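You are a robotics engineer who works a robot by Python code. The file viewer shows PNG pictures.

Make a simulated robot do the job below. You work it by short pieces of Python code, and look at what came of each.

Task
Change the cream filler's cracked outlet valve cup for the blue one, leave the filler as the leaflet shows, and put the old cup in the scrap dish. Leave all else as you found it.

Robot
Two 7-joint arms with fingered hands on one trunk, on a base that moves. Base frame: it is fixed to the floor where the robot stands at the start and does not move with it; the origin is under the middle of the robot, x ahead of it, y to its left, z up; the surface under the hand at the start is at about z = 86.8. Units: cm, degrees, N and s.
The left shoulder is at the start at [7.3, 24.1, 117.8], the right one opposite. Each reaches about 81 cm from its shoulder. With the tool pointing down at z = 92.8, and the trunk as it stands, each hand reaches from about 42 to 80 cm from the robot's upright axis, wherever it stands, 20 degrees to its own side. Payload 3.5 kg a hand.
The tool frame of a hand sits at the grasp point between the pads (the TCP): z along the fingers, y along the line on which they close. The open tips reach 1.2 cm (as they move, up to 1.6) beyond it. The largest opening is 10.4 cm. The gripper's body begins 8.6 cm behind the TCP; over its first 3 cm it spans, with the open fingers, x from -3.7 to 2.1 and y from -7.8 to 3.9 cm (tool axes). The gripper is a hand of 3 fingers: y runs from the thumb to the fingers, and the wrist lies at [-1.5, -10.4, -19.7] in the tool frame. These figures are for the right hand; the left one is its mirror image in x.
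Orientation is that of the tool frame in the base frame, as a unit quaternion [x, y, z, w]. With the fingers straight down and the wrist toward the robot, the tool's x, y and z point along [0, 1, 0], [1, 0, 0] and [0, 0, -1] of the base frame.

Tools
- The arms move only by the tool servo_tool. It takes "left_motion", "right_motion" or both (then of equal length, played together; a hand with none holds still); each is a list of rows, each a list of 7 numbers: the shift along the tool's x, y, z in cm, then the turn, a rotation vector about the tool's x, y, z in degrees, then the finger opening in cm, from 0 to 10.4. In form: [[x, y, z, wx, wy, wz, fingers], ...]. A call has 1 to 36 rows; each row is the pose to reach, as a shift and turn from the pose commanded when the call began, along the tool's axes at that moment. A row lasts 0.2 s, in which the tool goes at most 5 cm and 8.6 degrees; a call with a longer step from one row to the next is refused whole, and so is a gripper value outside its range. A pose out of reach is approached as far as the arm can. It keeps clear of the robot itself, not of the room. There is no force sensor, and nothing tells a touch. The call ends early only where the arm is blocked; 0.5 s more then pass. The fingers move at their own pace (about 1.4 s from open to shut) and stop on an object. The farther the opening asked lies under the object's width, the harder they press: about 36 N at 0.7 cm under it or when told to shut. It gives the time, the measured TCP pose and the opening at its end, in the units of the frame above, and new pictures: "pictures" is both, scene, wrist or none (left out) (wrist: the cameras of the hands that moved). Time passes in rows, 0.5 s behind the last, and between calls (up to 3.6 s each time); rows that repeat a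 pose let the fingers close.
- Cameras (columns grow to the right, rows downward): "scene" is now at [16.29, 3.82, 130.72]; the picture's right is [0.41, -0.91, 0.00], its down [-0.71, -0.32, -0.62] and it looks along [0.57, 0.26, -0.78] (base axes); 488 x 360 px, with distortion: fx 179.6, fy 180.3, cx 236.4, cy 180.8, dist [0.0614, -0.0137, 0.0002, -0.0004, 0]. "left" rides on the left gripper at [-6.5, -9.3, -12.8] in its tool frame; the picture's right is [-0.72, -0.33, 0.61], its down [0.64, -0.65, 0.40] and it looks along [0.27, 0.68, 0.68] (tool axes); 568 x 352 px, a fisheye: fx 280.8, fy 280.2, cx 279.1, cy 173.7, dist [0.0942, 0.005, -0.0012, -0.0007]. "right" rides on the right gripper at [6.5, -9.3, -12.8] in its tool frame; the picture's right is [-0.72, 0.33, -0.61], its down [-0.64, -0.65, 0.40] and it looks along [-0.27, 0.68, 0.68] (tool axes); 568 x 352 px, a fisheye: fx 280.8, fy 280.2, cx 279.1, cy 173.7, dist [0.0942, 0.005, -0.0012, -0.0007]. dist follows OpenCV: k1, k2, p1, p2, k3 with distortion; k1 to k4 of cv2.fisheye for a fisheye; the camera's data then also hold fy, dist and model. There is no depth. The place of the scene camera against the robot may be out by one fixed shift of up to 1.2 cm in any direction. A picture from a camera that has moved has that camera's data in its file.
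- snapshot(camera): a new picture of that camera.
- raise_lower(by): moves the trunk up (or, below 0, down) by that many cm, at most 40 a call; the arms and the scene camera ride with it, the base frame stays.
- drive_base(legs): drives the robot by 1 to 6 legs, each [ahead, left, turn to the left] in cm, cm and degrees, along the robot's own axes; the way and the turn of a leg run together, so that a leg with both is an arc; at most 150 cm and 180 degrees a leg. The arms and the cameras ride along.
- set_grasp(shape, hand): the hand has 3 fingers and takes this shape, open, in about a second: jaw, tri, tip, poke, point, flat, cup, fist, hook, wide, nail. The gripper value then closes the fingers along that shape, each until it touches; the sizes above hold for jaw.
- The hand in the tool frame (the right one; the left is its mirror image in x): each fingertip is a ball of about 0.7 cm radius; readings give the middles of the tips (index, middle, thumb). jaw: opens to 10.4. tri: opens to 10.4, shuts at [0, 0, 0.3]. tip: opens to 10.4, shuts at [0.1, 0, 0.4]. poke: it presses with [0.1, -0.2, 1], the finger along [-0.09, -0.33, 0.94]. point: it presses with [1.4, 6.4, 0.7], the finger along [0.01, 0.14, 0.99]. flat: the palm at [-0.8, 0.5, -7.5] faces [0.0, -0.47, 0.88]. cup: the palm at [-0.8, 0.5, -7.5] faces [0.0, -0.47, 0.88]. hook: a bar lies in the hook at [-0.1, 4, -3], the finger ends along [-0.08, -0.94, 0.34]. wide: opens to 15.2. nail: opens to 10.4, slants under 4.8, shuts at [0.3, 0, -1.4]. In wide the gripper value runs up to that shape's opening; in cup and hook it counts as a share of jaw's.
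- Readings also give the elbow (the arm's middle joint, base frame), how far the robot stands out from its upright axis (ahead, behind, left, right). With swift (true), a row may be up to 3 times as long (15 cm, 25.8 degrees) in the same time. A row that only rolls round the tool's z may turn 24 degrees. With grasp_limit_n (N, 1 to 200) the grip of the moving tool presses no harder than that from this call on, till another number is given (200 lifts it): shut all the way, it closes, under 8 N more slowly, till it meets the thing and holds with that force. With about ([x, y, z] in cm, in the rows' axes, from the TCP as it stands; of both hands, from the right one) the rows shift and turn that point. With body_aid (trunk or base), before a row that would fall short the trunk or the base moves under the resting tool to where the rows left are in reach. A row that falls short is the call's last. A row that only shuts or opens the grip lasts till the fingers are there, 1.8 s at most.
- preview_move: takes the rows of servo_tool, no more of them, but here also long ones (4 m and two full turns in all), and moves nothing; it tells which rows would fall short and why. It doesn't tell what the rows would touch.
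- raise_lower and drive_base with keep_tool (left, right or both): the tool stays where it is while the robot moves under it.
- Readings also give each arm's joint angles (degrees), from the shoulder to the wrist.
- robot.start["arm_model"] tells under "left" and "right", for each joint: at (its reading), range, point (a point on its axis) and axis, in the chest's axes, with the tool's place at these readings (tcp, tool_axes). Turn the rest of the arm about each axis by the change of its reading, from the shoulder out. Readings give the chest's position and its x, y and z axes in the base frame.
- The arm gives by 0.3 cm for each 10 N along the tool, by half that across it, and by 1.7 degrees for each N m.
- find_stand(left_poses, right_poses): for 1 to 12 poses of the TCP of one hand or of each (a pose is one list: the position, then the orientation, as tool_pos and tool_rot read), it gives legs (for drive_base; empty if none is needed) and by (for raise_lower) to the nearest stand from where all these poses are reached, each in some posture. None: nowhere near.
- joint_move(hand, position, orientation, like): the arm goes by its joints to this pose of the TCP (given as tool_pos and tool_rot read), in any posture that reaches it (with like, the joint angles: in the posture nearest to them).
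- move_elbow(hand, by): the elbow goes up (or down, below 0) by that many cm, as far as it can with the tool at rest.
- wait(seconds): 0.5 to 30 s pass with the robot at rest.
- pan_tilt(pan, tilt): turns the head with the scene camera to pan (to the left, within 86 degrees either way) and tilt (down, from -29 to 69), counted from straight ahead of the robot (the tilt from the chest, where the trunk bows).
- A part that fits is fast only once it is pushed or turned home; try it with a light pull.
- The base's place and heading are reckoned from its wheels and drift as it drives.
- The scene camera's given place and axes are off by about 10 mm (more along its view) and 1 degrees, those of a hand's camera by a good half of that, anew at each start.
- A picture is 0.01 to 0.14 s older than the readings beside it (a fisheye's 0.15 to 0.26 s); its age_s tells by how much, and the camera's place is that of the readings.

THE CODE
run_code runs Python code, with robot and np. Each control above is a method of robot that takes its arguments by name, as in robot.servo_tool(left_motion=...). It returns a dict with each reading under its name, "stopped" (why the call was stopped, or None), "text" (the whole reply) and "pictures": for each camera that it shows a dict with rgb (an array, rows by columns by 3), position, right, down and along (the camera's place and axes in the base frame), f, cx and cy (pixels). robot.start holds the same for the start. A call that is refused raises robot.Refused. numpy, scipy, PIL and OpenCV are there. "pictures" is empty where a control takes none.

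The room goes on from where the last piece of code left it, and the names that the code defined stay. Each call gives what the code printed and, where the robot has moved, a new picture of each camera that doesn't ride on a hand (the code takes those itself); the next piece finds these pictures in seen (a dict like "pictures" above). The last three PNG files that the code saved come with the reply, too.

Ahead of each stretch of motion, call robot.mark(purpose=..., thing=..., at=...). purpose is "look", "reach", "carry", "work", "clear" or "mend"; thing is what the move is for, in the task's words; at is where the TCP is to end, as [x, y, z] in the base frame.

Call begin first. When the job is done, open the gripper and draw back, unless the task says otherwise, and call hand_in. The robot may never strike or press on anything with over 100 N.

Request:
begin()

```text
The code runs in /workdir/runs/start0.
time_s: 0.0
left_tool_pos: [33.84, 40.51, 103.06]
left_tool_rot: [0.707, 0.707, -0.001, 0.0]
left_opening: 10.37
left_shape: jaw
left_fingertips: [[-0.62, 5.82, 0.28], [1.09, 5.85, 0.35], [0.02, -5.89, 0.17]]
left_joint angles: [-5.6, 56.7, 49.9, 141.4, 72.7, -102.0, 23.6]
left_elbow: [5.48, 50.53, 103.16]
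right_tool_pos: [47.77, -1.73, 110.88]
right_tool_rot: [0.707, 0.707, 0.0, 0.0]
right_opening: 10.38
right_shape: jaw
right_fingertips: [[0.57, 5.79, 0.34], [-1.09, 6.03, 0.35], [0.01, -5.9, 0.25]]
right_joint angles: [99.6, 14.4, -66.1, 108.3, -120.9, 111.3, -99.6]
right_elbow: [37.36, -29.15, 119.51]
trunk travel left (down, up): [-27.5, 47.9]
robot x, y, heading: [0.24, -0.05, -0.1]
stands out: [55.4, 24.0, 57.7, 35.2]
chest position: [5.29, -0.07, 118.01]
chest axes: [[0.989, 0.0, -0.1482], [0.0, 1.0, 0.0], [0.1482, 0.0, 0.989]]
head pan, tilt: [24.4, 51.5]
at 0 s; pictures: scene
```

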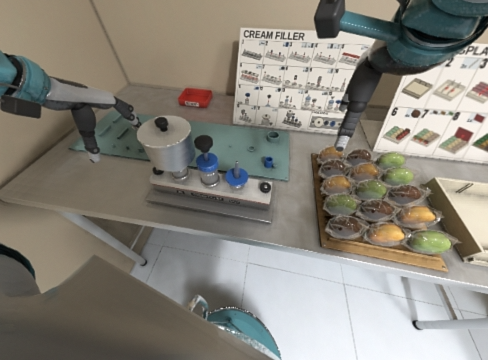

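```python
from PIL import Image
import cv2
print(robot.start.keys())
print(robot.start['arm_model'])
P={}
for c in ['scene','left','right']:
    r=robot.snapshot(camera=c)
    p=r['pictures'][c]
    P[c]=p
    print(c,{k:v for k,v in p.items() if k!='rgb'})
    im=Image.fromarray(p['rgb']); im=im.resize((im.width*3,im.height*3),Image.LANCZOS); im.save(f'{c}0.png')
```

```text
dict_keys(['stopped', 'text', 'time_s', 'left_tool_pos', 'left_tool_rot', 'left_opening', 'left_shape', 'left_fingertips', 'left_joint angles', 'left_elbow', 'right_tool_pos', 'right_tool_rot', 'right_opening', 'right_shape', 'right_fingertips', 'right_joint angles', 'right_elbow', 'trunk travel left (down, up)', 'robot x, y, heading', 'stands out', 'chest position', 'chest axes', 'head pan, tilt', 'pictures', 'arm_model'])
{'left': {'at': [-5.57, 56.73, 49.94, 141.42, 72.66, -101.98, 23.62], 'range': [[-66.0, 170.0], [-23.0, 147.0], [-147.0, 147.0], [2.0, 144.0], [-164.0, 164.0], [-115.0, 115.0], [-172.0, 172.0]], 'point': [[2.0, 17.35, 0.0], [2.0, 24.05, 0.0], [1.52, 31.62, -4.94], [2.41, 50.47, -14.82], [8.17, 49.43, -7.51], [17.25, 42.01, 7.35], [21.18, 42.01, 3.5]], 'axis': [[0.0, -1.0, 0.0], [0.9953, 0.0, -0.097], [0.0532, -0.8361, 0.546], [0.7096, -0.353, -0.6098], [-0.4797, 0.3918, -0.7851], [-0.2811, -0.9162, -0.2855], [-0.7135, 0.0006, 0.7006]], 'slides': [False, False, False, False, False, False, False], 'tcp': [30.5, 40.49, -10.61], 'tool_axes': [[0.0004, 1.0, -0.0004], [0.989, -0.0004, 0.1482], [0.1482, -0.0004, -0.989]]}, 'right': {'at': [99.59, 14.4, -66.06, 108.3, -120.89, 111.32, -99.55], 'range': [[-66.0, 170.0], [-23.0, 147.0], [-147.0, 147.0], [2.0, 144.0], [-164.0, 164.0], [-115.0, 115.0], [-172.0, 172.0]], 'point': [[2.0, -17.35, 0.0], [2.0, -24.05, 0.0], [10.64, -26.3, 1.46],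 [31.25, -29.01, 6.12], [32.65, -20.71, 10.21], [29.79, -3.32, 17.12], [33.72, -3.32, 13.27]], 'axis': [[0.0, -1.0, 0.0], [0.1665, 0.0, -0.986], [0.955, -0.2488, 0.1613], [-0.2517, -0.393, 0.8844], [-0.1511, 0.9186, 0.3651], [-0.6911, 0.1659, -0.7035], [0.7134, 0.0001, -0.7008]], 'slides': [False, False, False, False, False, False, False], 'tcp': [43.04, -1.81, -0.84], 'tool_axes': [[-0.0001, 1.0, 0.0], [0.989, 0.0001, 0.148], [0.148, 0.0, -0.989]]}}
scene {'position': array([ 16.29,   3.82, 130.72]), 'right': array([ 0.4133, -0.9106,  0.    ]), 'down': array([-0.7128, -0.3236, -0.6222]), 'along': array([ 0.5666,  0.2572, -0.7828]), 'f': 179.6, 'cx': 236.4, 'cy': 180.8, 'fy': 180.3, 'dist': array([ 0.0614, -0.0137,  0.0002, -0.0004,  0.    ]), 'model': 'radial', 'age_s': 0.039}
left {'position': array([ 24.62,  34.03, 115.92]), 'right': array([-0.3277, -0.7194, -0.6124]), 'down': array([-0.6514,  0.6415, -0.4052]), 'along': array([ 0.6843,  0.2662, -0.6788]), 'f': 280.8, 'cx': 279.1, 'cy': 173.7, 'fy': 280.2, 'dist': array([ 0.0942,  0.005 , -0.0012, -0.0007]), 'model': 'fisheye', 'age_s': 0.248}
right {'position': array([ 38.54,   4.64, 123.7 ]), 'right': array([ 0.3256, -0.7197,  0.6132]), 'down': array([-0.6524, -0.6405, -0.4052]), 'along': array([ 0.6844, -0.2681, -0.6781]), 'f': 280.8, 'cx': 279.1, 'cy': 173.7, 'fy': 280.2, 'dist': array([ 0.0942,  0.005 , -0.0012, -0.0007]), 'model': 'fisheye', 'age_s': 0.224}
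at 0 s; pictures: scene0.png, left0.png, right0.png
```

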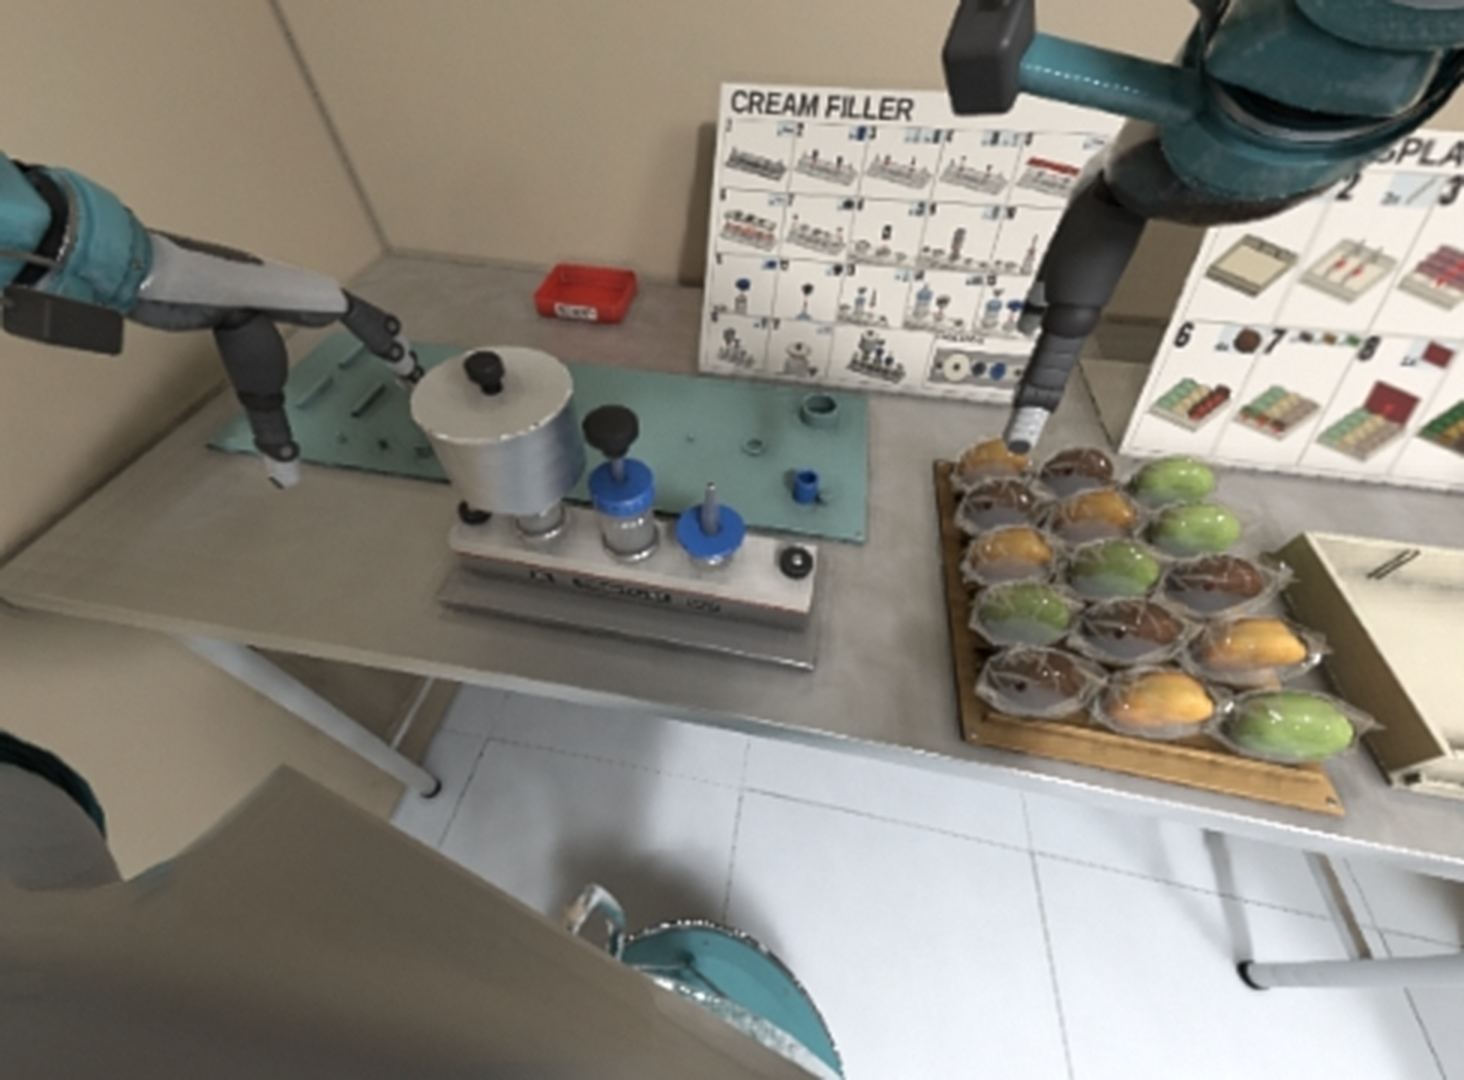

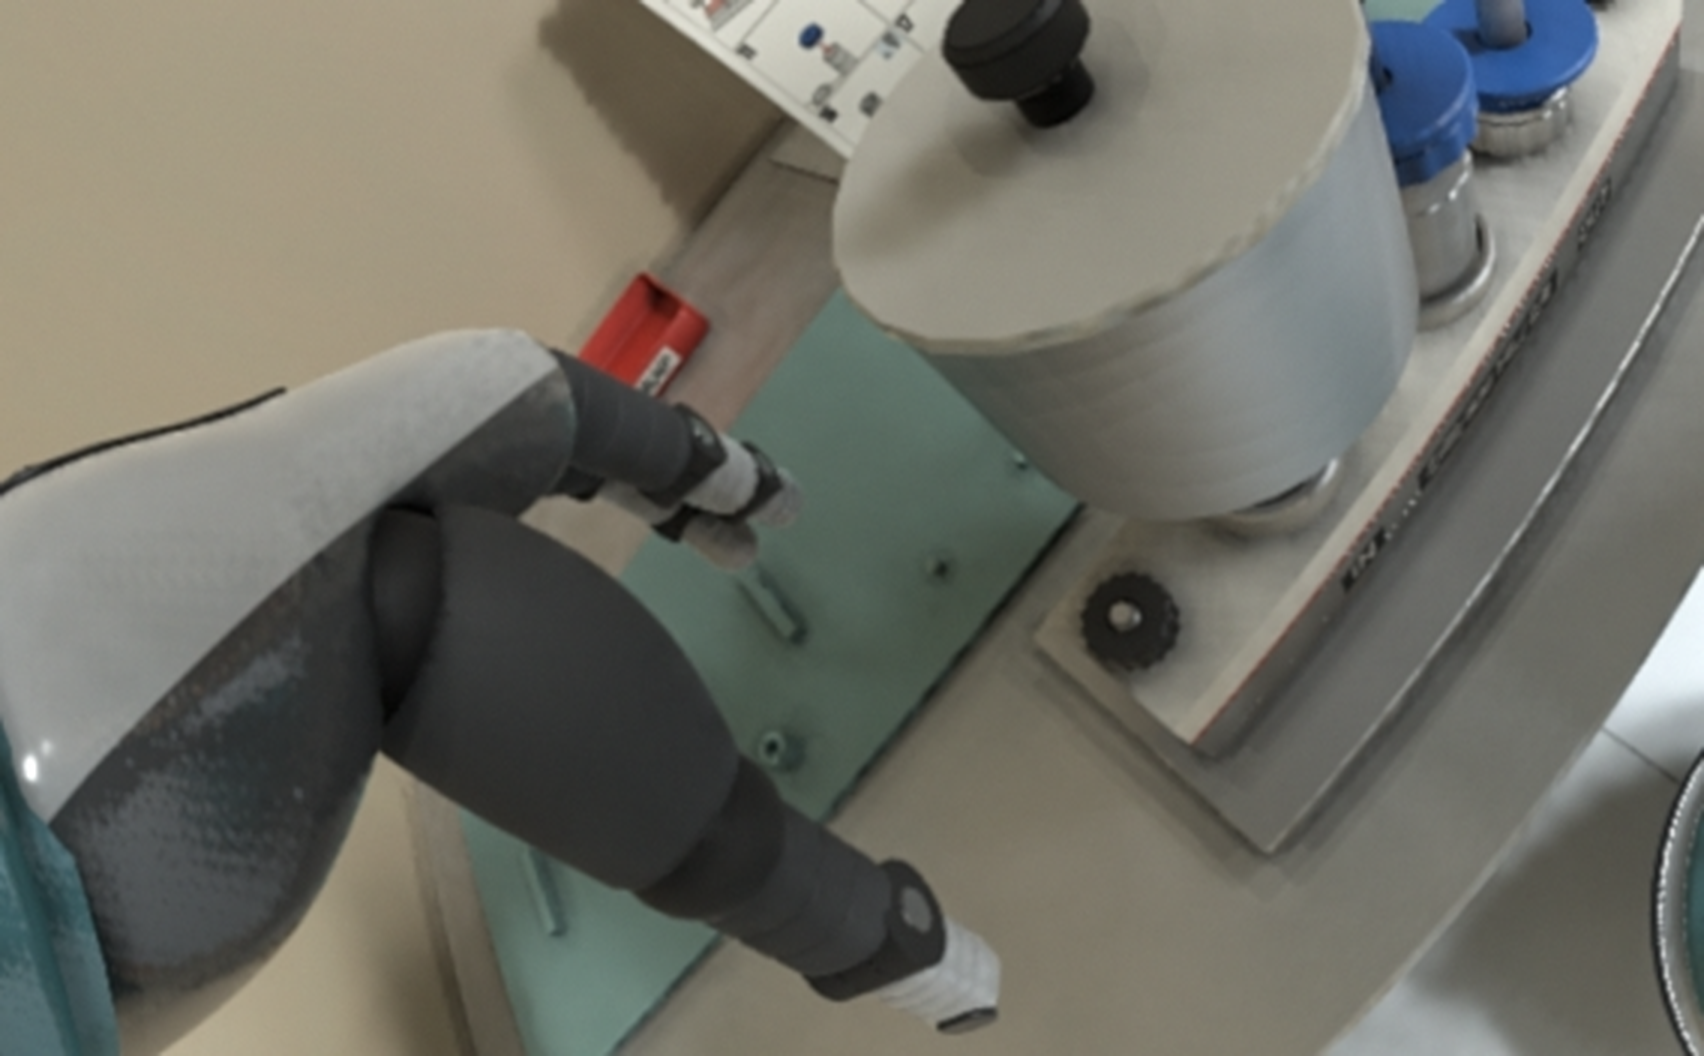

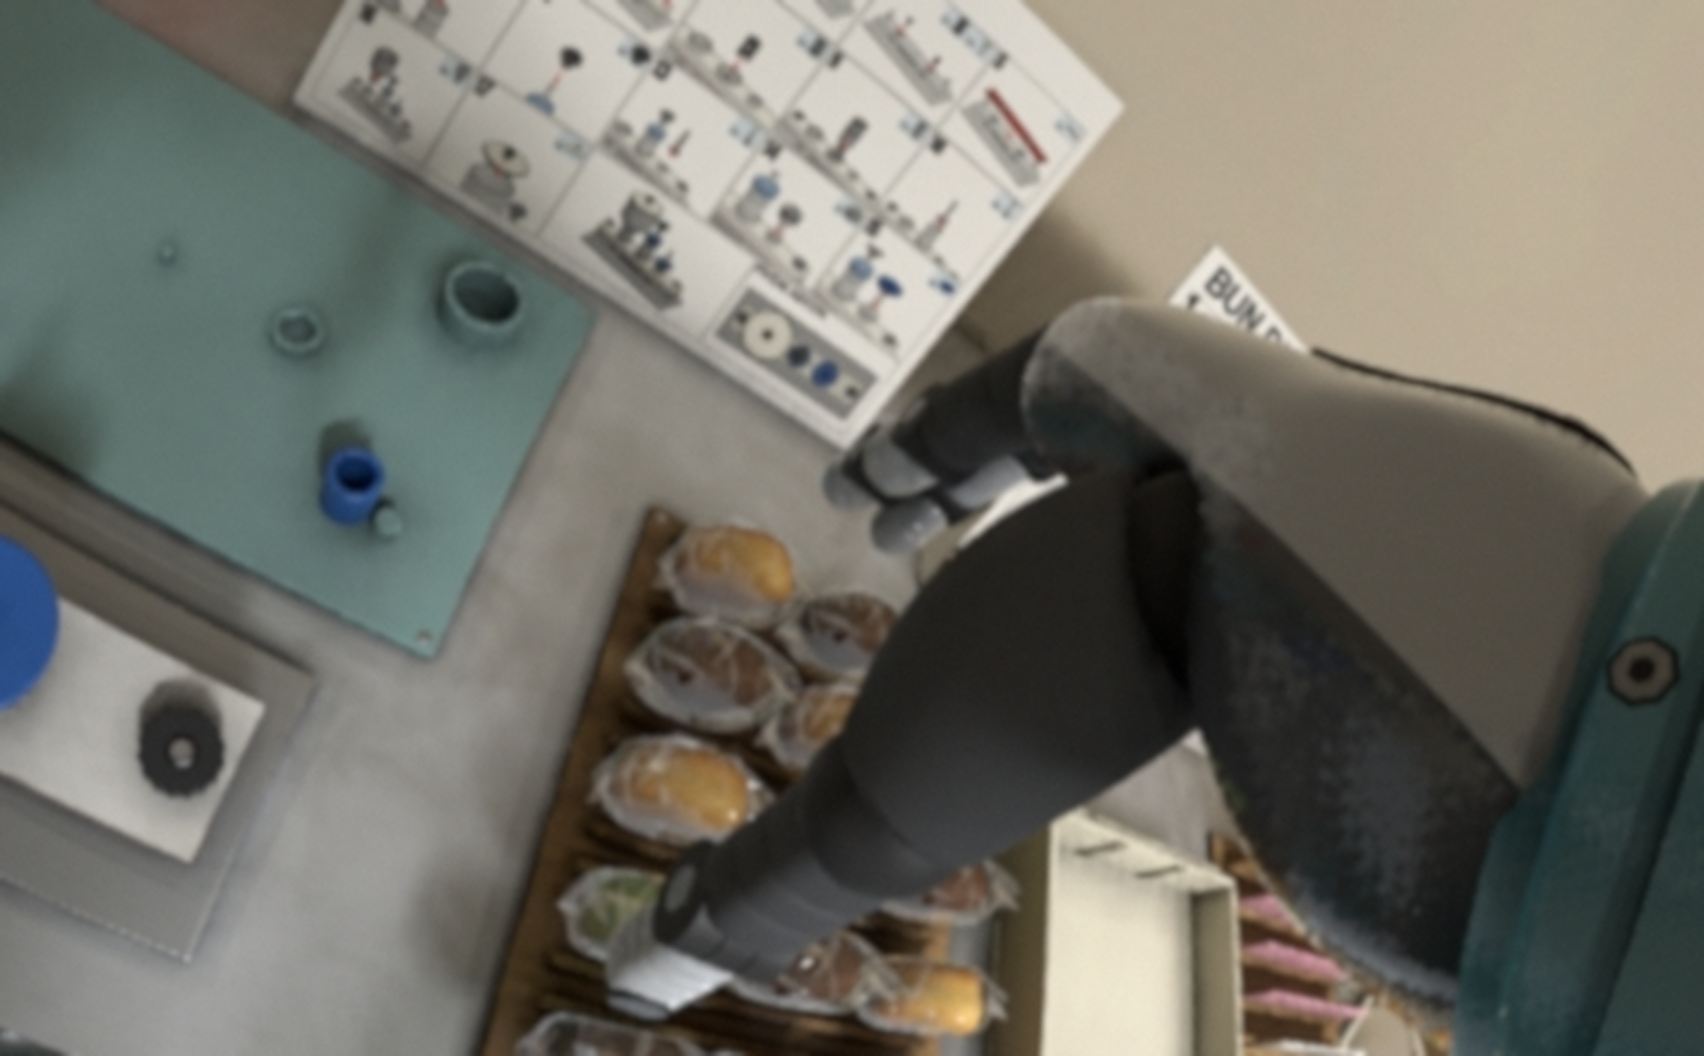

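```python
from scipy.spatial.transform import Rotation as R
import pickle
def Kof(p): return np.array([[p['f'],0,p['cx']],[0,p['fy'],p['cy']],[0,0,1.]])
def Rof(p): return np.array([p['right'],p['down'],p['along']]).T
def ray(p,uv):
    uv=np.array(uv,float).reshape(-1,1,2)
    if p['model']=='fisheye': n=cv2.fisheye.undistortPoints(uv,Kof(p),np.array(p['dist'],float))
    else: n=cv2.undistortPoints(uv,Kof(p),np.array(p['dist'],float))
    n=n.reshape(-1,2); d=np.c_[n,np.ones(len(n))]@Rof(p).T
    d/=np.linalg.norm(d,axis=1)[:,None]
    return d[0] if len(d)==1 else d
def onz(p,uv,z):
    d=ray(p,uv); o=np.array(p['position'])
    if d.ndim==1: return o+d*(z-o[2])/d[2]
    return o+d*((z-o[2])/d[:,2])[:,None]
def proj(p,X):
    X=np.array(X,float).reshape(-1,3); c=(X-p['position'])@Rof(p)
    if p['model']=='fisheye':
        r=np.hypot(c[:,0],c[:,1]); th=np.arctan2(r,c[:,2]); k=p['dist']
        td=th*(1+k[0]*th**2+k[1]*th**4+k[2]*th**6+k[3]*th**8)
        s=td/np.maximum(r,1e-9)
        u=np.c_[p['f']*c[:,0]*s+p['cx'],p['fy']*c[:,1]*s+p['cy']]
    else:
        u=cv2.projectPoints(c.reshape(-1,1,3),np.zeros(3),np.zeros(3),Kof(p),np.array(p['dist'],float))[0].reshape(-1,2)
    return u[0] if len(u)==1 else u
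def tri(obs):
    A=np.zeros((3,3));b=np.zeros(3)
    for p,uv in obs:
        d=ray(p,uv);M=np.eye(3)-np.outer(d,d);A+=M;b+=M@p['position']
    X=np.linalg.solve(A,b)
    return X,[np.round(proj(p,X)-uv,1) for p,uv in obs]
def crop(p,box,s,name):
    im=Image.fromarray(p['rgb'] if isinstance(p,dict) else p).crop(box); im=im.resize((int(im.width*s),int(im.height*s)),Image.BICUBIC); im.save(name)
def s3(u,v,s=3): return ((u+.5)/s-.5,(v+.5)/s-.5)
np.set_printoptions(precision=2,suppress=True,linewidth=160)
S,L,Rr=P['scene'],P['left'],P['right']
print('blue cup top',tri([(S,s3(806,478)),(Rr,s3(355,468))]))
print('mat corner near right',tri([(S,s3(866,542)),(Rr,s3(432,660))]))
print('mat corner far right',tri([(S,s3(870,395)),(Rr,s3(592,318))]))
print('nutR stud',tri([(S,s3(795,560)),(Rr,s3(180,750))]))
print('nutL stud',tri([(S,s3(472,509)),(L,s3(1125,612))]))
print('leaflet BL',tri([(S,s3(699,372)),(Rr,s3(295,100))]))
print('plate corner near R',tri([(S,s3(810,612)),(Rr,s3(190,862))]))
print('plate corner far R',tri([(S,s3(818,545)),(Rr,s3(263,708))]))
print('base corner near R',tri([(S,s3(813,668)),(Rr,s3(188,962))]))
print('base corner near L',tri([(S,s3(438,600)),(L,s3(1268,853))]))
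print('lid knob',tri([(S,s3(484,364)),(L,s3(1012,15))]))
print('leaflet BR',onz(Rr,s3(846,450),86.8))
print('dish',onz(S,s3(585,305),86.8))
crop(S,(225,20,380,145),9,'a.png')
crop(S,(130,105,300,230),8,'b.png')
crop(Rr,(90,0,380,160),6,'c.png')
```

```text
blue cup top (array([53.36, 10.84, 94.62]), [array([-0.5, -0.3]), array([0.9, 1. ])])
mat corner near right (array([50.68,  3.98, 91.63]), [array([-1.3, -0.4]), array([2.5, 1.9])])
mat corner far right (array([64.66,  8.29, 97.11]), [array([-0.7, -0.3]), array([1.1, 1.3])])
nutR stud (array([41.73,  8.29, 97.28]), [array([-0.5, -0.2]), array([1.2, 1. ])])
nutL stud (array([36.24, 35.89, 95.18]), [array([-1. ,  1.9]), array([-4. , -5.4])])
leaflet BL (array([67.57, 28.39, 92.02]), [array([0.5, 0.7]), array([-0.5, -2. ])])
plate corner near R (array([39.63,  6.18, 94.37]), [array([-1.3, -0.6]), array([3. , 2.3])])
plate corner far R (array([44.19,  7.23, 96.92]), [array([-0.8, -0.3]), array([1.8, 1.5])])
base corner near R (array([37.11,  4.57, 90.73]), [array([-1.3, -0.5]), array([2.7, 1.8])])
base corner near L (array([29.85, 37.  , 89.27]), [array([-1.6,  1.4]), array([-2.1, -5.3])])
lid knob (array([ 38.34,  30.  , 109.49]), [array([0.5, 3.7]), array([-11.3,  -7.8])])
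leaflet BR [81.56 -8.07 86.8 ]
dish [83.31 55.81 86.8 ]
at 0 s; pictures: a.png, b.png, c.png
```

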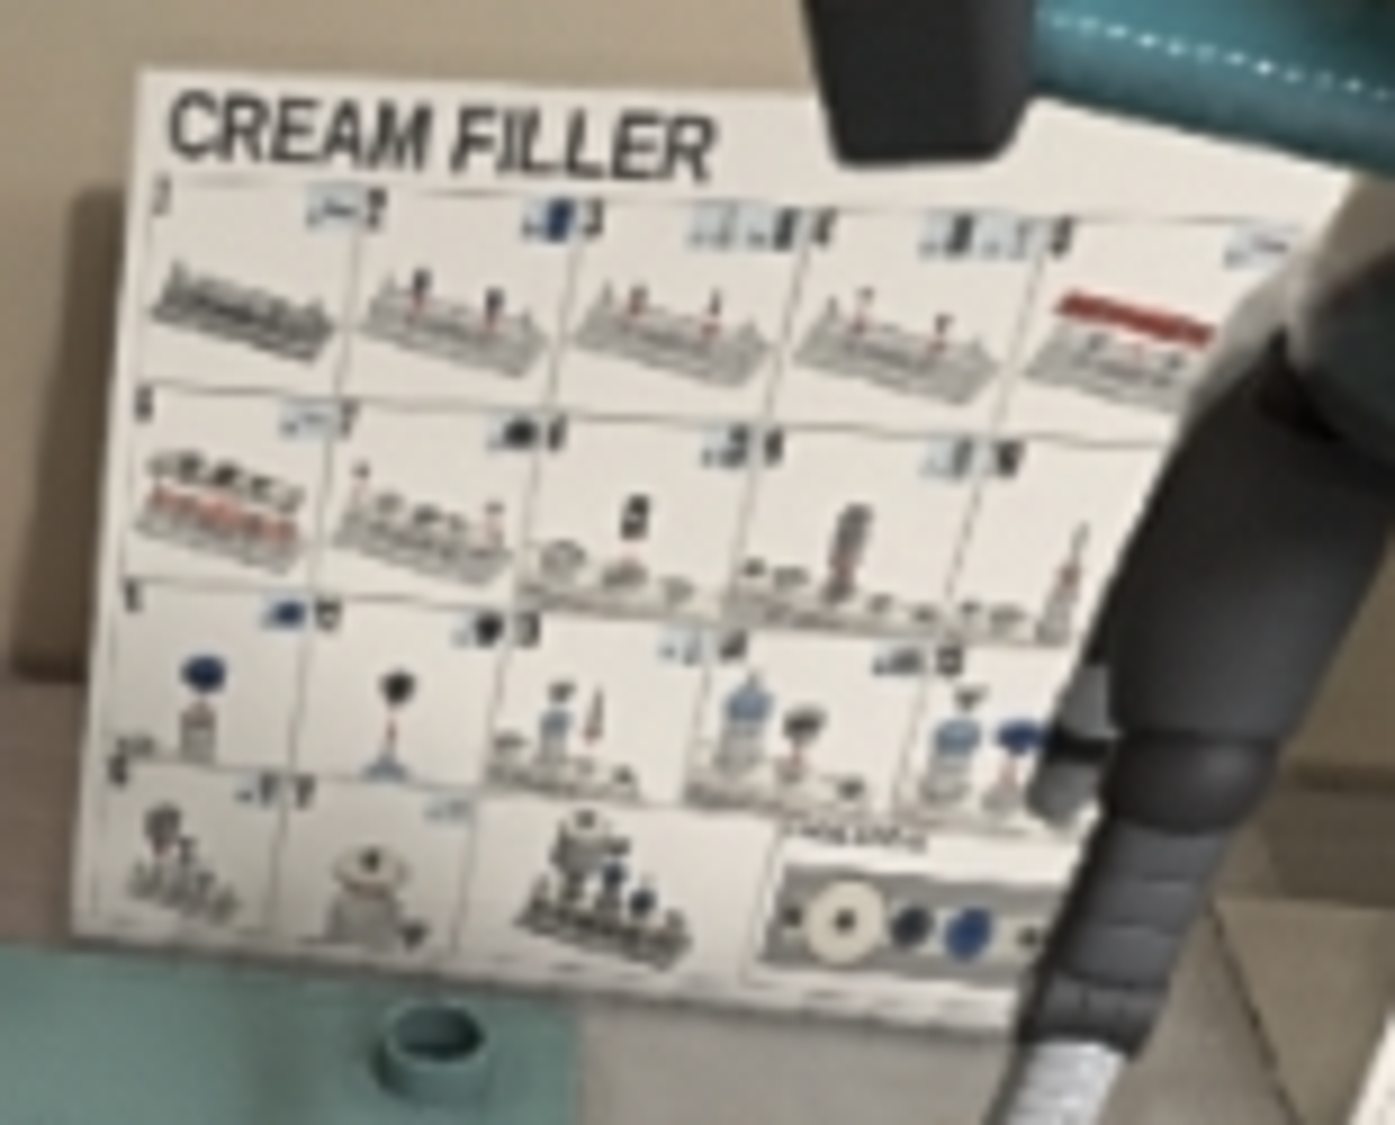

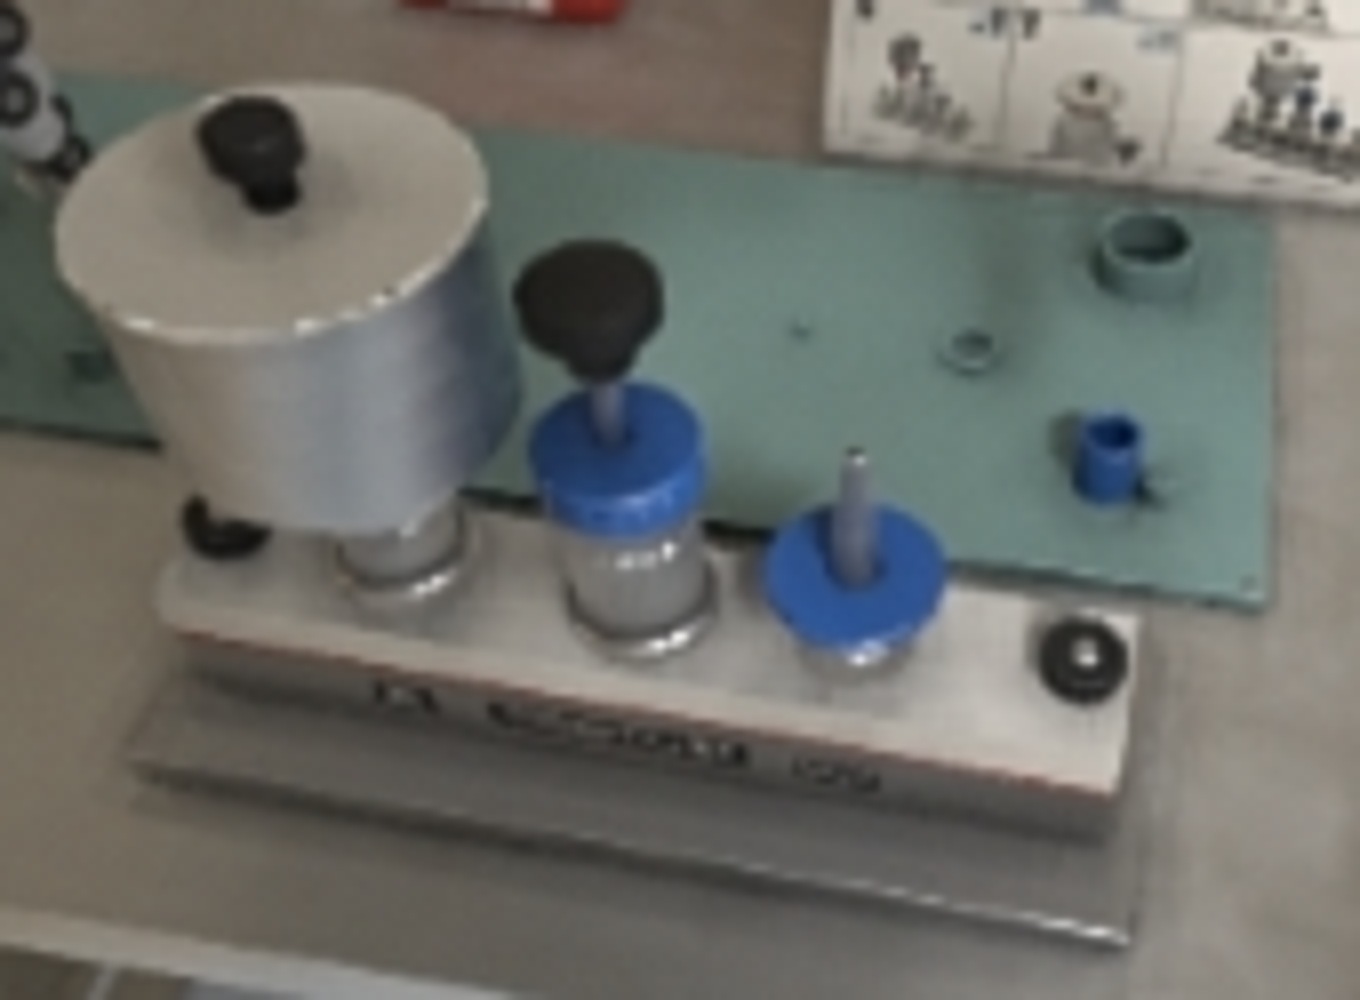

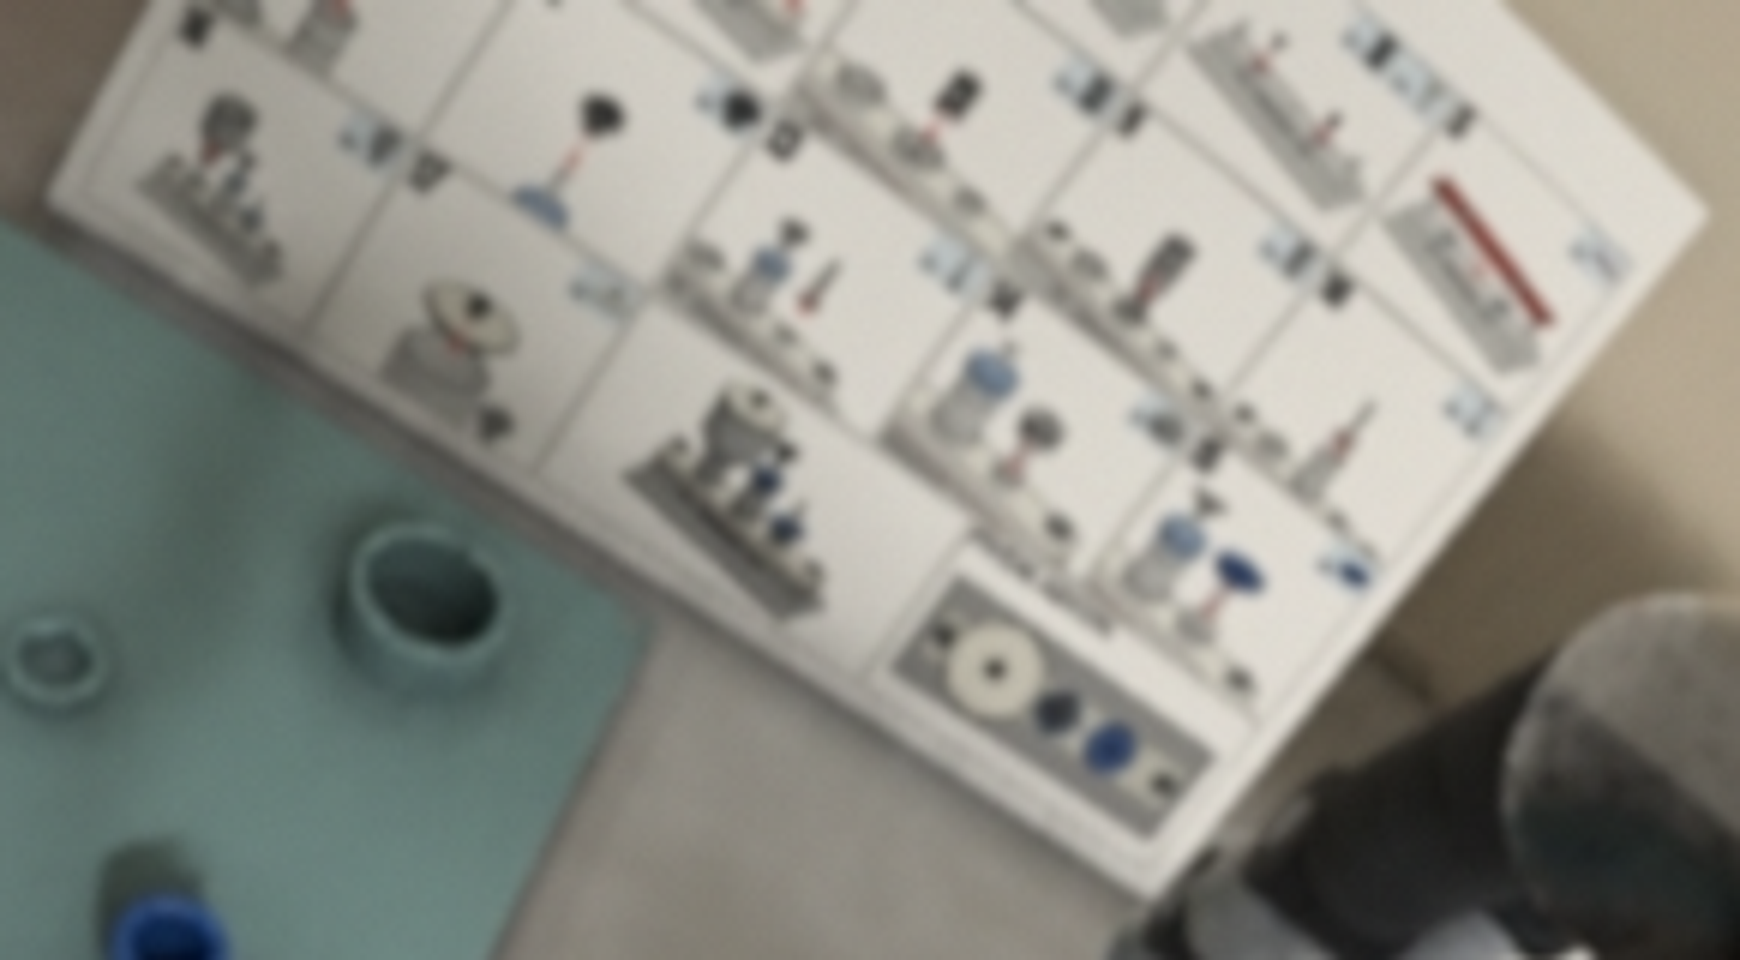

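```python
z0=86.8
for n,p,uv in [('leafBL',Rr,(295,103)),('leafBL',S,(699,372)),('leafBR',Rr,(846,450)),
  ('matNR',Rr,(432,660)),('matNR',S,(866,542)),('matFR',Rr,(592,318)),('matFR',S,(870,395)),('matNL',S,(207,447)),('matFL',S,(330,335)),
  ('baseNR',Rr,(188,970)),('baseNR',S,(813,672)),('baseNL',L,(1268,870)),('baseNL',S,(438,606)),('tray FL',Rr,(652,508)),('tray FL',S,(935,461)),
  ('cup',Rr,(348,500)),('cup',S,(804,494)),('bigring',Rr,(478,315)),('bigring',S,(818,418)),('smallring',Rr,(297,333)),('smallring',S,(754,447)),
  ('peg',L,(935,570)),('peg',S,(382,446)),('sock',L,(775,752)),('sock',S,(343,440)),('dishFL',S,(540,318)),('dishFR',S,(622,324)),('dishFR',L,(705,335)),
  ('tableNL',S,(0,580)),('tableN',S,(700,705)),('tableN2',S,(1400,845)),('tableFL',S,(388,252))]:
    print(n,'S' if p is S else 'L' if p is L else 'R',onz(p,s3(*uv),z0))
```

```text
leafBL R [71.91 31.67 86.8 ]
leafBL S [74.87 32.11 86.8 ]
leafBR R [81.56 -8.07 86.8 ]
matNR R [52.5   4.29 86.8 ]
matNR S [54.94  3.59 86.8 ]
matFR R [74.86 10.01 86.8 ]
matFR S [79.41  9.37 86.8 ]
matNL S [36.97 77.09 86.8 ]
matFL S [60.19 83.6  86.8 ]
baseNR R [36.7   4.75 86.8 ]
baseNR S [38.8   4.19 86.8 ]
baseNL L [29.34 37.7  86.8 ]
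baseNL S [30.69 38.46 86.8 ]
tray FL R [66.96  0.25 86.8 ]
tray FL S [70.13 -0.64 86.8 ]
cup R [55.91 11.86 86.8 ]
cup S [58.84 11.59 86.8 ]
bigring R [69.22 14.46 86.8 ]
bigring S [72.16 14.16 86.8 ]
smallring R [60.78 19.66 86.8 ]
smallring S [63.79 19.56 86.8 ]
peg L [47.59 42.32 86.8 ]
peg S [45.39 59.72 86.8 ]
sock L [45.25 53.59 86.8 ]
sock S [44.29 64.53 86.8 ]
dishFL S [77.13 59.88 86.8 ]
dishFR S [81.02 47.85 86.8 ]
dishFR L [77.38 48.15 86.8 ]
tableNL S [16.78 76.74 86.8 ]
tableN S [32.04 11.91 86.8 ]
tableN2 S [ 43.66 -36.12  86.8 ]
tableFL S [83.34 95.22 86.8 ]
at 0 s; pictures: none, as the robot has not moved
```

```python
BL=onz(Rr,s3(295,103),z0);BR=onz(Rr,s3(846,450),z0)
e=(BR-BL)/np.linalg.norm(BR-BL)
d=ray(Rr,s3(1125,105));o=Rr['position'];TR=o+d*((BR-o)@e)/(d@e)
up=TR-BR;H=np.linalg.norm(up);up/=H;print(TR,H,up,e)
TL=BL+up*H;print(proj(S,TL)*3,proj(S,BL)*3)
nL=np.cross(e,up);print(nL)
st={}
def upd(r):
    for k,v in r.items():
        if k not in('pictures','text'): st[k]=v
    return r
upd(robot.start)
CAMPOS={'right':np.array([6.5,-9.3,-12.8]),'left':np.array([-6.5,-9.3,-12.8])}
def toolpose(h): return np.array(st[h+'_tool_pos'],float),R.from_quat(st[h+'_tool_rot'])
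CAM={}
for h in('left','right'):
    p,r=toolpose(h); CAM[h]=(r.inv().apply(P[h]['position']-p),r.inv().as_matrix()@Rof(P[h]))
    print(CAM[h])
def vcam(h,pos,rot):
    c=dict(P[h]);c['position']=pos+rot.apply(CAM[h][0]);M=rot.as_matrix()@CAM[h][1]
    c['right'],c['down'],c['along']=M.T;return c
R0=R.from_matrix(np.array([[0,1,0],[1,0,0],[0,0,-1.]]).T)
def ori(yaw=0,pitch=0,roll=0):
    # yaw about z (left +), pitch: fingers tilt forward +, roll about forward axis
    return R.from_euler('z',yaw,degrees=True)*R.from_euler('y',-pitch,degrees=True)*R.from_euler('x',roll,degrees=True)*R0
mask=np.zeros((352,568),np.uint8)
cv2.fillPoly(mask,[(np.array([(820,480),(900,400),(1080,290),(1350,340),(1704,480),(1704,1056),(1460,1056),(1200,740),(780,1000),(600,1020),(610,930),(850,720),(880,560)])/3).astype(np.int32)],1)
dt=cv2.distanceTransform(1-mask,cv2.DIST_L2,3)
W=np.linalg.norm(BR-BL)
pts=np.array([BL+e*W*a+up*H*b for a in np.linspace(.03,.8,6) for b in(.45,.65,.88)])
handpts=np.array([[.6,6.5,.5],[-1.1,6.5,.5],[0,-6.5,.5],[0,7.4,-3],[0,5,-8],[6.5,-9.3,-12.8]])
from scipy.optimize import minimize
def cost(x):
    pos=x[:3];rot=ori(*x[3:]);c=vcam('right',pos,rot);u=proj(c,pts)
    pen=np.sum(np.maximum(0,8-u)**2)+np.sum(np.maximum(0,u-[560,344])**2)
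    ui=np.clip(u,0,[567,351]).astype(int);pen+=np.sum(np.maximum(0,8-dt[ui[:,1],ui[:,0]])**2)*5
    a=proj(c,pts+e*.1)-u;b=proj(c,pts+up*.1)-u;res=np.sqrt(np.abs(a[:,0]*b[:,1]-a[:,1]*b[:,0]))*10
    cl=(pos+rot.apply(handpts)-BL)@nL
    return -res.mean()+pen*.01+np.sum(np.maximum(0,5-cl)**2)+.0003*np.sum(x[3:]**2)
best=min((minimize(cost,np.array([62,3,112,0,30,0.])+np.random.randn(6)*[3,3,3,15,15,15],method='Powell') for i in range(12)),key=lambda r:r.fun)
print(best.x,best.fun);c=vcam('right',best.x[:3],ori(*best.x[3:]));print(c['position'],proj(c,pts))
```

```text
[ 95.71  -4.64 112.41] 29.455325141356308 [0.48 0.12 0.87] [ 0.24 -0.97  0.  ]
[712.19 105.49] [691.6  383.66]
[-0.84 -0.21  0.49]
(array([ -6.5 ,  -9.24, -12.84]), array([[-0.72,  0.64,  0.27],
       [-0.33, -0.65,  0.69],
       [ 0.61,  0.41,  0.68]]))
(array([  6.37,  -9.23, -12.82]), array([[-0.72, -0.64, -0.27],
       [ 0.33, -0.65,  0.68],
       [-0.61,  0.41,  0.68]]))
[ 68.53   7.62 109.74 -20.72   7.71  13.8 ] -8.56702448454772
[ 59.33  14.44 122.34] [[  6.57 135.78]
 [ 10.32  77.7 ]
 [ 21.31   7.65]
 [ 65.12 143.44]
 [ 71.2   87.24]
 [ 83.7   19.33]
 [123.64 151.14]
 [132.02  97.9 ]
 [145.77  33.52]
 [178.97 158.46]
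 [189.24 108.92]
 [203.79  49.05]
 [228.78 165.08]
 [240.3  119.55]
 [255.13  64.61]
 [272.   170.85]
 [284.12 129.27]
 [298.82  79.22]]
at 0 s; pictures: none, as the robot has not moved
```

```python
from scipy.spatial.transform import Slerp
pts=np.array([BL+e*W*a+up*H*b for a in np.linspace(.22,.78,5) for b in(.66,.86)])
best=min((minimize(cost,np.array([72,5,112,0,20,0.])+np.random.randn(6)*[3,3,3,15,15,15],method='Powell') for i in range(16)),key=lambda r:r.fun)
print(best.x,best.fun);c=vcam('right',best.x[:3],ori(*best.x[3:]));print(c['position'],proj(c,pts))
cmd={h:[*toolpose(h),10.4] for h in('left','right')}
LOG=[]
def rows_for(h,wps,vmax=4.0,wmax=7.5,n=None):
    # wps: list of (pos,rot,grip[,vmax]); straight segments from the commanded pose
    p0,r0,g0=cmd[h];out=[];pp,rp,gp=p0,r0,g0
    for w in wps:
        p=np.array(w[0],float) if w[0] is not None else pp;r=w[1] if w[1] is not None else rp;g=w[2] if w[2] is not None else gp
        v=w[3] if len(w)>3 else vmax
        rv=(rp.inv()*r).as_rotvec(degrees=True);ang=np.linalg.norm(rv)
        wm=22 if (np.linalg.norm(rv[:2])<.05 and np.linalg.norm(p-pp)<.01) else wmax
        k=max(1,int(np.ceil(np.linalg.norm(p-pp)/v-1e-6)),int(np.ceil(ang/wm-1e-6)))
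        for i in range(1,k+1):
            t=i/k;out.append((pp+(p-pp)*t,rp*R.from_rotvec(rv*t,degrees=True),gp+(g-gp)*t))
        pp,rp,gp=p,r,g
    return out
def torows(h,poses):
    p0,r0,_=cmd[h]
    return [[*map(float,r0.inv().apply(p-p0)),*map(float,(r0.inv()*r).as_rotvec(degrees=True)),float(g)] for p,r,g in poses]
def show(h):
    p,r=toolpose(h);print(h,'pos',p,'err',p-cmd[h][0],'rerr',(r*cmd[h][1].inv()).as_rotvec(degrees=True),'open',st[h+'_opening'],'J',st[h+'_joint angles'])
def prev(h,wps):
    r=robot.preview_move(**{h+'_motion':torows(h,rows_for(h,wps))[:36]});print(r['text'])
def snap(c,name=None,n=1,s=3):
    ims=[]
    for i in range(n):
        r=robot.snapshot(camera=c);p=r['pictures'][c];ims.append(p['rgb'].astype(float))
    p=dict(p);p['rgb']=np.clip(np.mean(ims,0)+.5,0,255).astype(np.uint8);p['cam']=c
    if c!='scene': p['tool']=toolpose(c)
    if name:
        P[name]=p
        if s: crop(p,(0,0,p['rgb'].shape[1],p['rgb'].shape[0]),s,name+'.png')
    return p
def play(poses,**kw):
    n=max(len(v) for v in poses.values())
    poses={h:v+[v[-1]]*(n-len(v)) for h,v in poses.items()}
    for i in range(0,n,36):
        r=robot.servo_tool(**{h+'_motion':torows(h,v[i:i+36]) for h,v in poses.items()},**kw);upd(r)
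        for h,v in poses.items(): cmd[h]=list(v[i:i+36][-1])
        LOG.append(r['text'])
        if r['stopped']:
            print('STOPPED',r['stopped']);print(r['text'])
            for h in poses: cmd[h][0],cmd[h][1]=toolpose(h)
            break
    for h in poses: show(h)
    return r
def go(h,wps,vmax=4.0,**kw): return play({h:rows_for(h,wps,vmax)},**kw)
prev('right',[([66,5,110],ori(-15,8,10),None),(best.x[:3],ori(*best.x[3:]),None)])
for k in ['scene','left','right']: P[k]['cam']=k
P['left']['tool']=toolpose('left');P['right']['tool']=toolpose('right')
```

```text
[ 77.91  11.71 104.93 -44.42   7.91   1.4 ] -13.640974420738083
[ 74.34  23.68 116.51] [[  7.82 143.95]
 [  6.72   7.3 ]
 [119.19 132.4 ]
 [134.2   23.3 ]
 [199.35 126.58]
 [220.13  40.83]
 [254.17 123.76]
 [275.44  54.96]
 [292.14 122.35]
 [312.12  65.58]]
right hand would fall short: row 7, 8, 9, 10 (row 7: joint 2 at its end (1 is at the shoulder); short by 2.3 cm and 5.0 degrees; no clear posture reaches the last pose from here; it does with the base 14.1 cm ahead and 14.1 to the left and the trunk moved by -15.0; with body_aid the robot looks for a place from which the rows are in reach)
right fingertips at the last pose, as now bent (base frame): [[82.5, 8.0, 105.4], [81.4, 6.7, 105.3], [73.8, 15.7, 103.9]]
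at 0 s; pictures: scene
```

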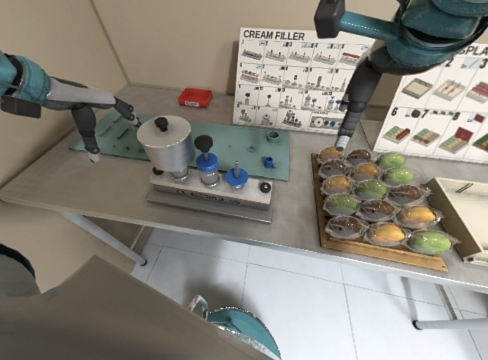

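```python
AM=robot.start['arm_model']
def fk(h,q,chest=None,full=False):
    m=AM[h];Rm=np.eye(3);t=np.zeros(3);js=[]
    for i in range(7):
        a=np.array(m['axis'][i]);p=np.array(m['point'][i]);js.append(Rm@p+t)
        Ri=cv2.Rodrigues(a/np.linalg.norm(a)*np.radians(q[i]-m['at'][i]))[0]
        t=t+Rm@(p-Ri@p);Rm=Rm@Ri
    cp,ca=chest if chest else (np.array(st['chest position']),np.array(st['chest axes']).T)
    pos=cp+ca@(Rm@np.array(m['tcp'])+t);M=ca@Rm@np.array(m['tool_axes']).T
    if full: return pos,M,[cp+ca@j for j in js]
    return pos,M
from scipy.optimize import least_squares
def ik(h,pos,rot,q0=None,chest=None,marg=2):
    q0=np.array(st[h+'_joint angles'] if q0 is None else q0,float);rg=np.array(AM[h]['range'])+[marg,-marg]
    Mt=rot.as_matrix();q0=np.clip(q0,rg[:,0]+.01,rg[:,1]-.01)
    def f(q):
        p,M=fk(h,q,chest);return np.r_[p-pos,np.degrees(cv2.Rodrigues(M@Mt.T)[0].ravel())*.3,(q-q0)*.002]
    s=least_squares(f,q0,bounds=(rg[:,0],rg[:,1]),max_nfev=60);return s.x,np.linalg.norm(s.fun[:6])
print(fk('right',st['right_joint angles'])[0])
pts=np.array([BL+e*W*a+up*H*b for a in np.linspace(.22,.78,5) for b in(.66,.86)])
def toori(M):
    return (R.from_matrix(M)*R0.inv()).as_euler('ZYX',degrees=True)*[1,-1,1]
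rg=np.array(AM['right']['range'])+[6,-6];rg[3,0]=25
def cq(q):
    p,M=fk('right',q);return cost(np.r_[p,toori(M)])+np.sum(np.maximum(0,rg[:,0]-q)**2+np.maximum(0,q-rg[:,1])**2)+max(0,100-p[2])**2
res=[]
for i in range(6):
    q,_=ik('right',np.array([70,3,112.])+np.random.randn(3)*3,ori(*(np.array([-5,25,0])+np.random.randn(3)*12)))
    r=minimize(cq,q,method='Nelder-Mead',options=dict(maxfev=2500));p,M=fk('right',r.x);print(r.fun,p,toori(M),r.x);res.append((r.fun,p,toori(M)))
```

```text
[ 47.74  -1.88 110.79]
-10.880862980679234 [ 74.32   2.5  100.84] [-21.96   5.75  29.48] [  82.59   -5.61  -51.4    44.54 -158.     60.38 -105.92]
-9.266776915817378 [ 72.86   4.89 109.89] [-3.36 17.36  1.7 ] [  98.43  -17.    -56.82   30.42 -158.06   66.83 -130.5 ]
-10.954195354521472 [ 75.65   2.08 100.97] [-18.9   10.18  28.14] [  87.48   -3.35  -65.48   41.3  -148.63   52.7  -104.18]
-11.103266008441615 [ 75.17   2.93 100.15] [-21.47   5.45  31.54] [  83.26   -6.67  -52.01   39.6  -155.81   55.14 -106.6 ]
-11.293732178520296 [ 74.92   4.25 100.22] [-24.64   6.54  30.4 ] [  85.17   -9.63  -56.51   36.74 -158.     56.33  -99.94]
-11.007769898306607 [73.97  5.99 99.97] [-31.22  11.1   29.8 ] [ 108.91  -17.01 -135.55   37.62 -102.22   42.9   -63.9 ]
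at 0 s; pictures: none, as the robot has not moved
```

```python
A=([64,1,107],ori(-12,6,17),None);B=([74.3,2.5,101.3],ori(-21,8,28),None)
prev('right',[A,B])
robot.mark(purpose='look',thing='leaflet',at=B[0])
go('right',[A]);snap('right','r1',n=4)
go('right',[B]);snap('right','r2',n=10)
```

```text
every row is in reach
right fingertips at the last pose, as now bent (base frame): [[79.9, 1.0, 102.1], [79.6, -0.4, 101.3], [68.9, 4.6, 100.3]]
right pos [ 63.92   0.66 107.02] err [-0.08 -0.34  0.02] rerr [-0.14  0.07 -0.08] open 10.37 J [97.1, 11.8, -75.2, 80.1, -133.4, 80.3, -97.0]
right pos [ 74.3    2.46 101.25] err [ 0.   -0.04 -0.05] rerr [0.01 0.29 0.32] open 10.37 J [91.5, -0.7, -76.2, 46.5, -140.7, 55.8, -95.8]
at 3 s; pictures: scene, r1.png, r2.png
```

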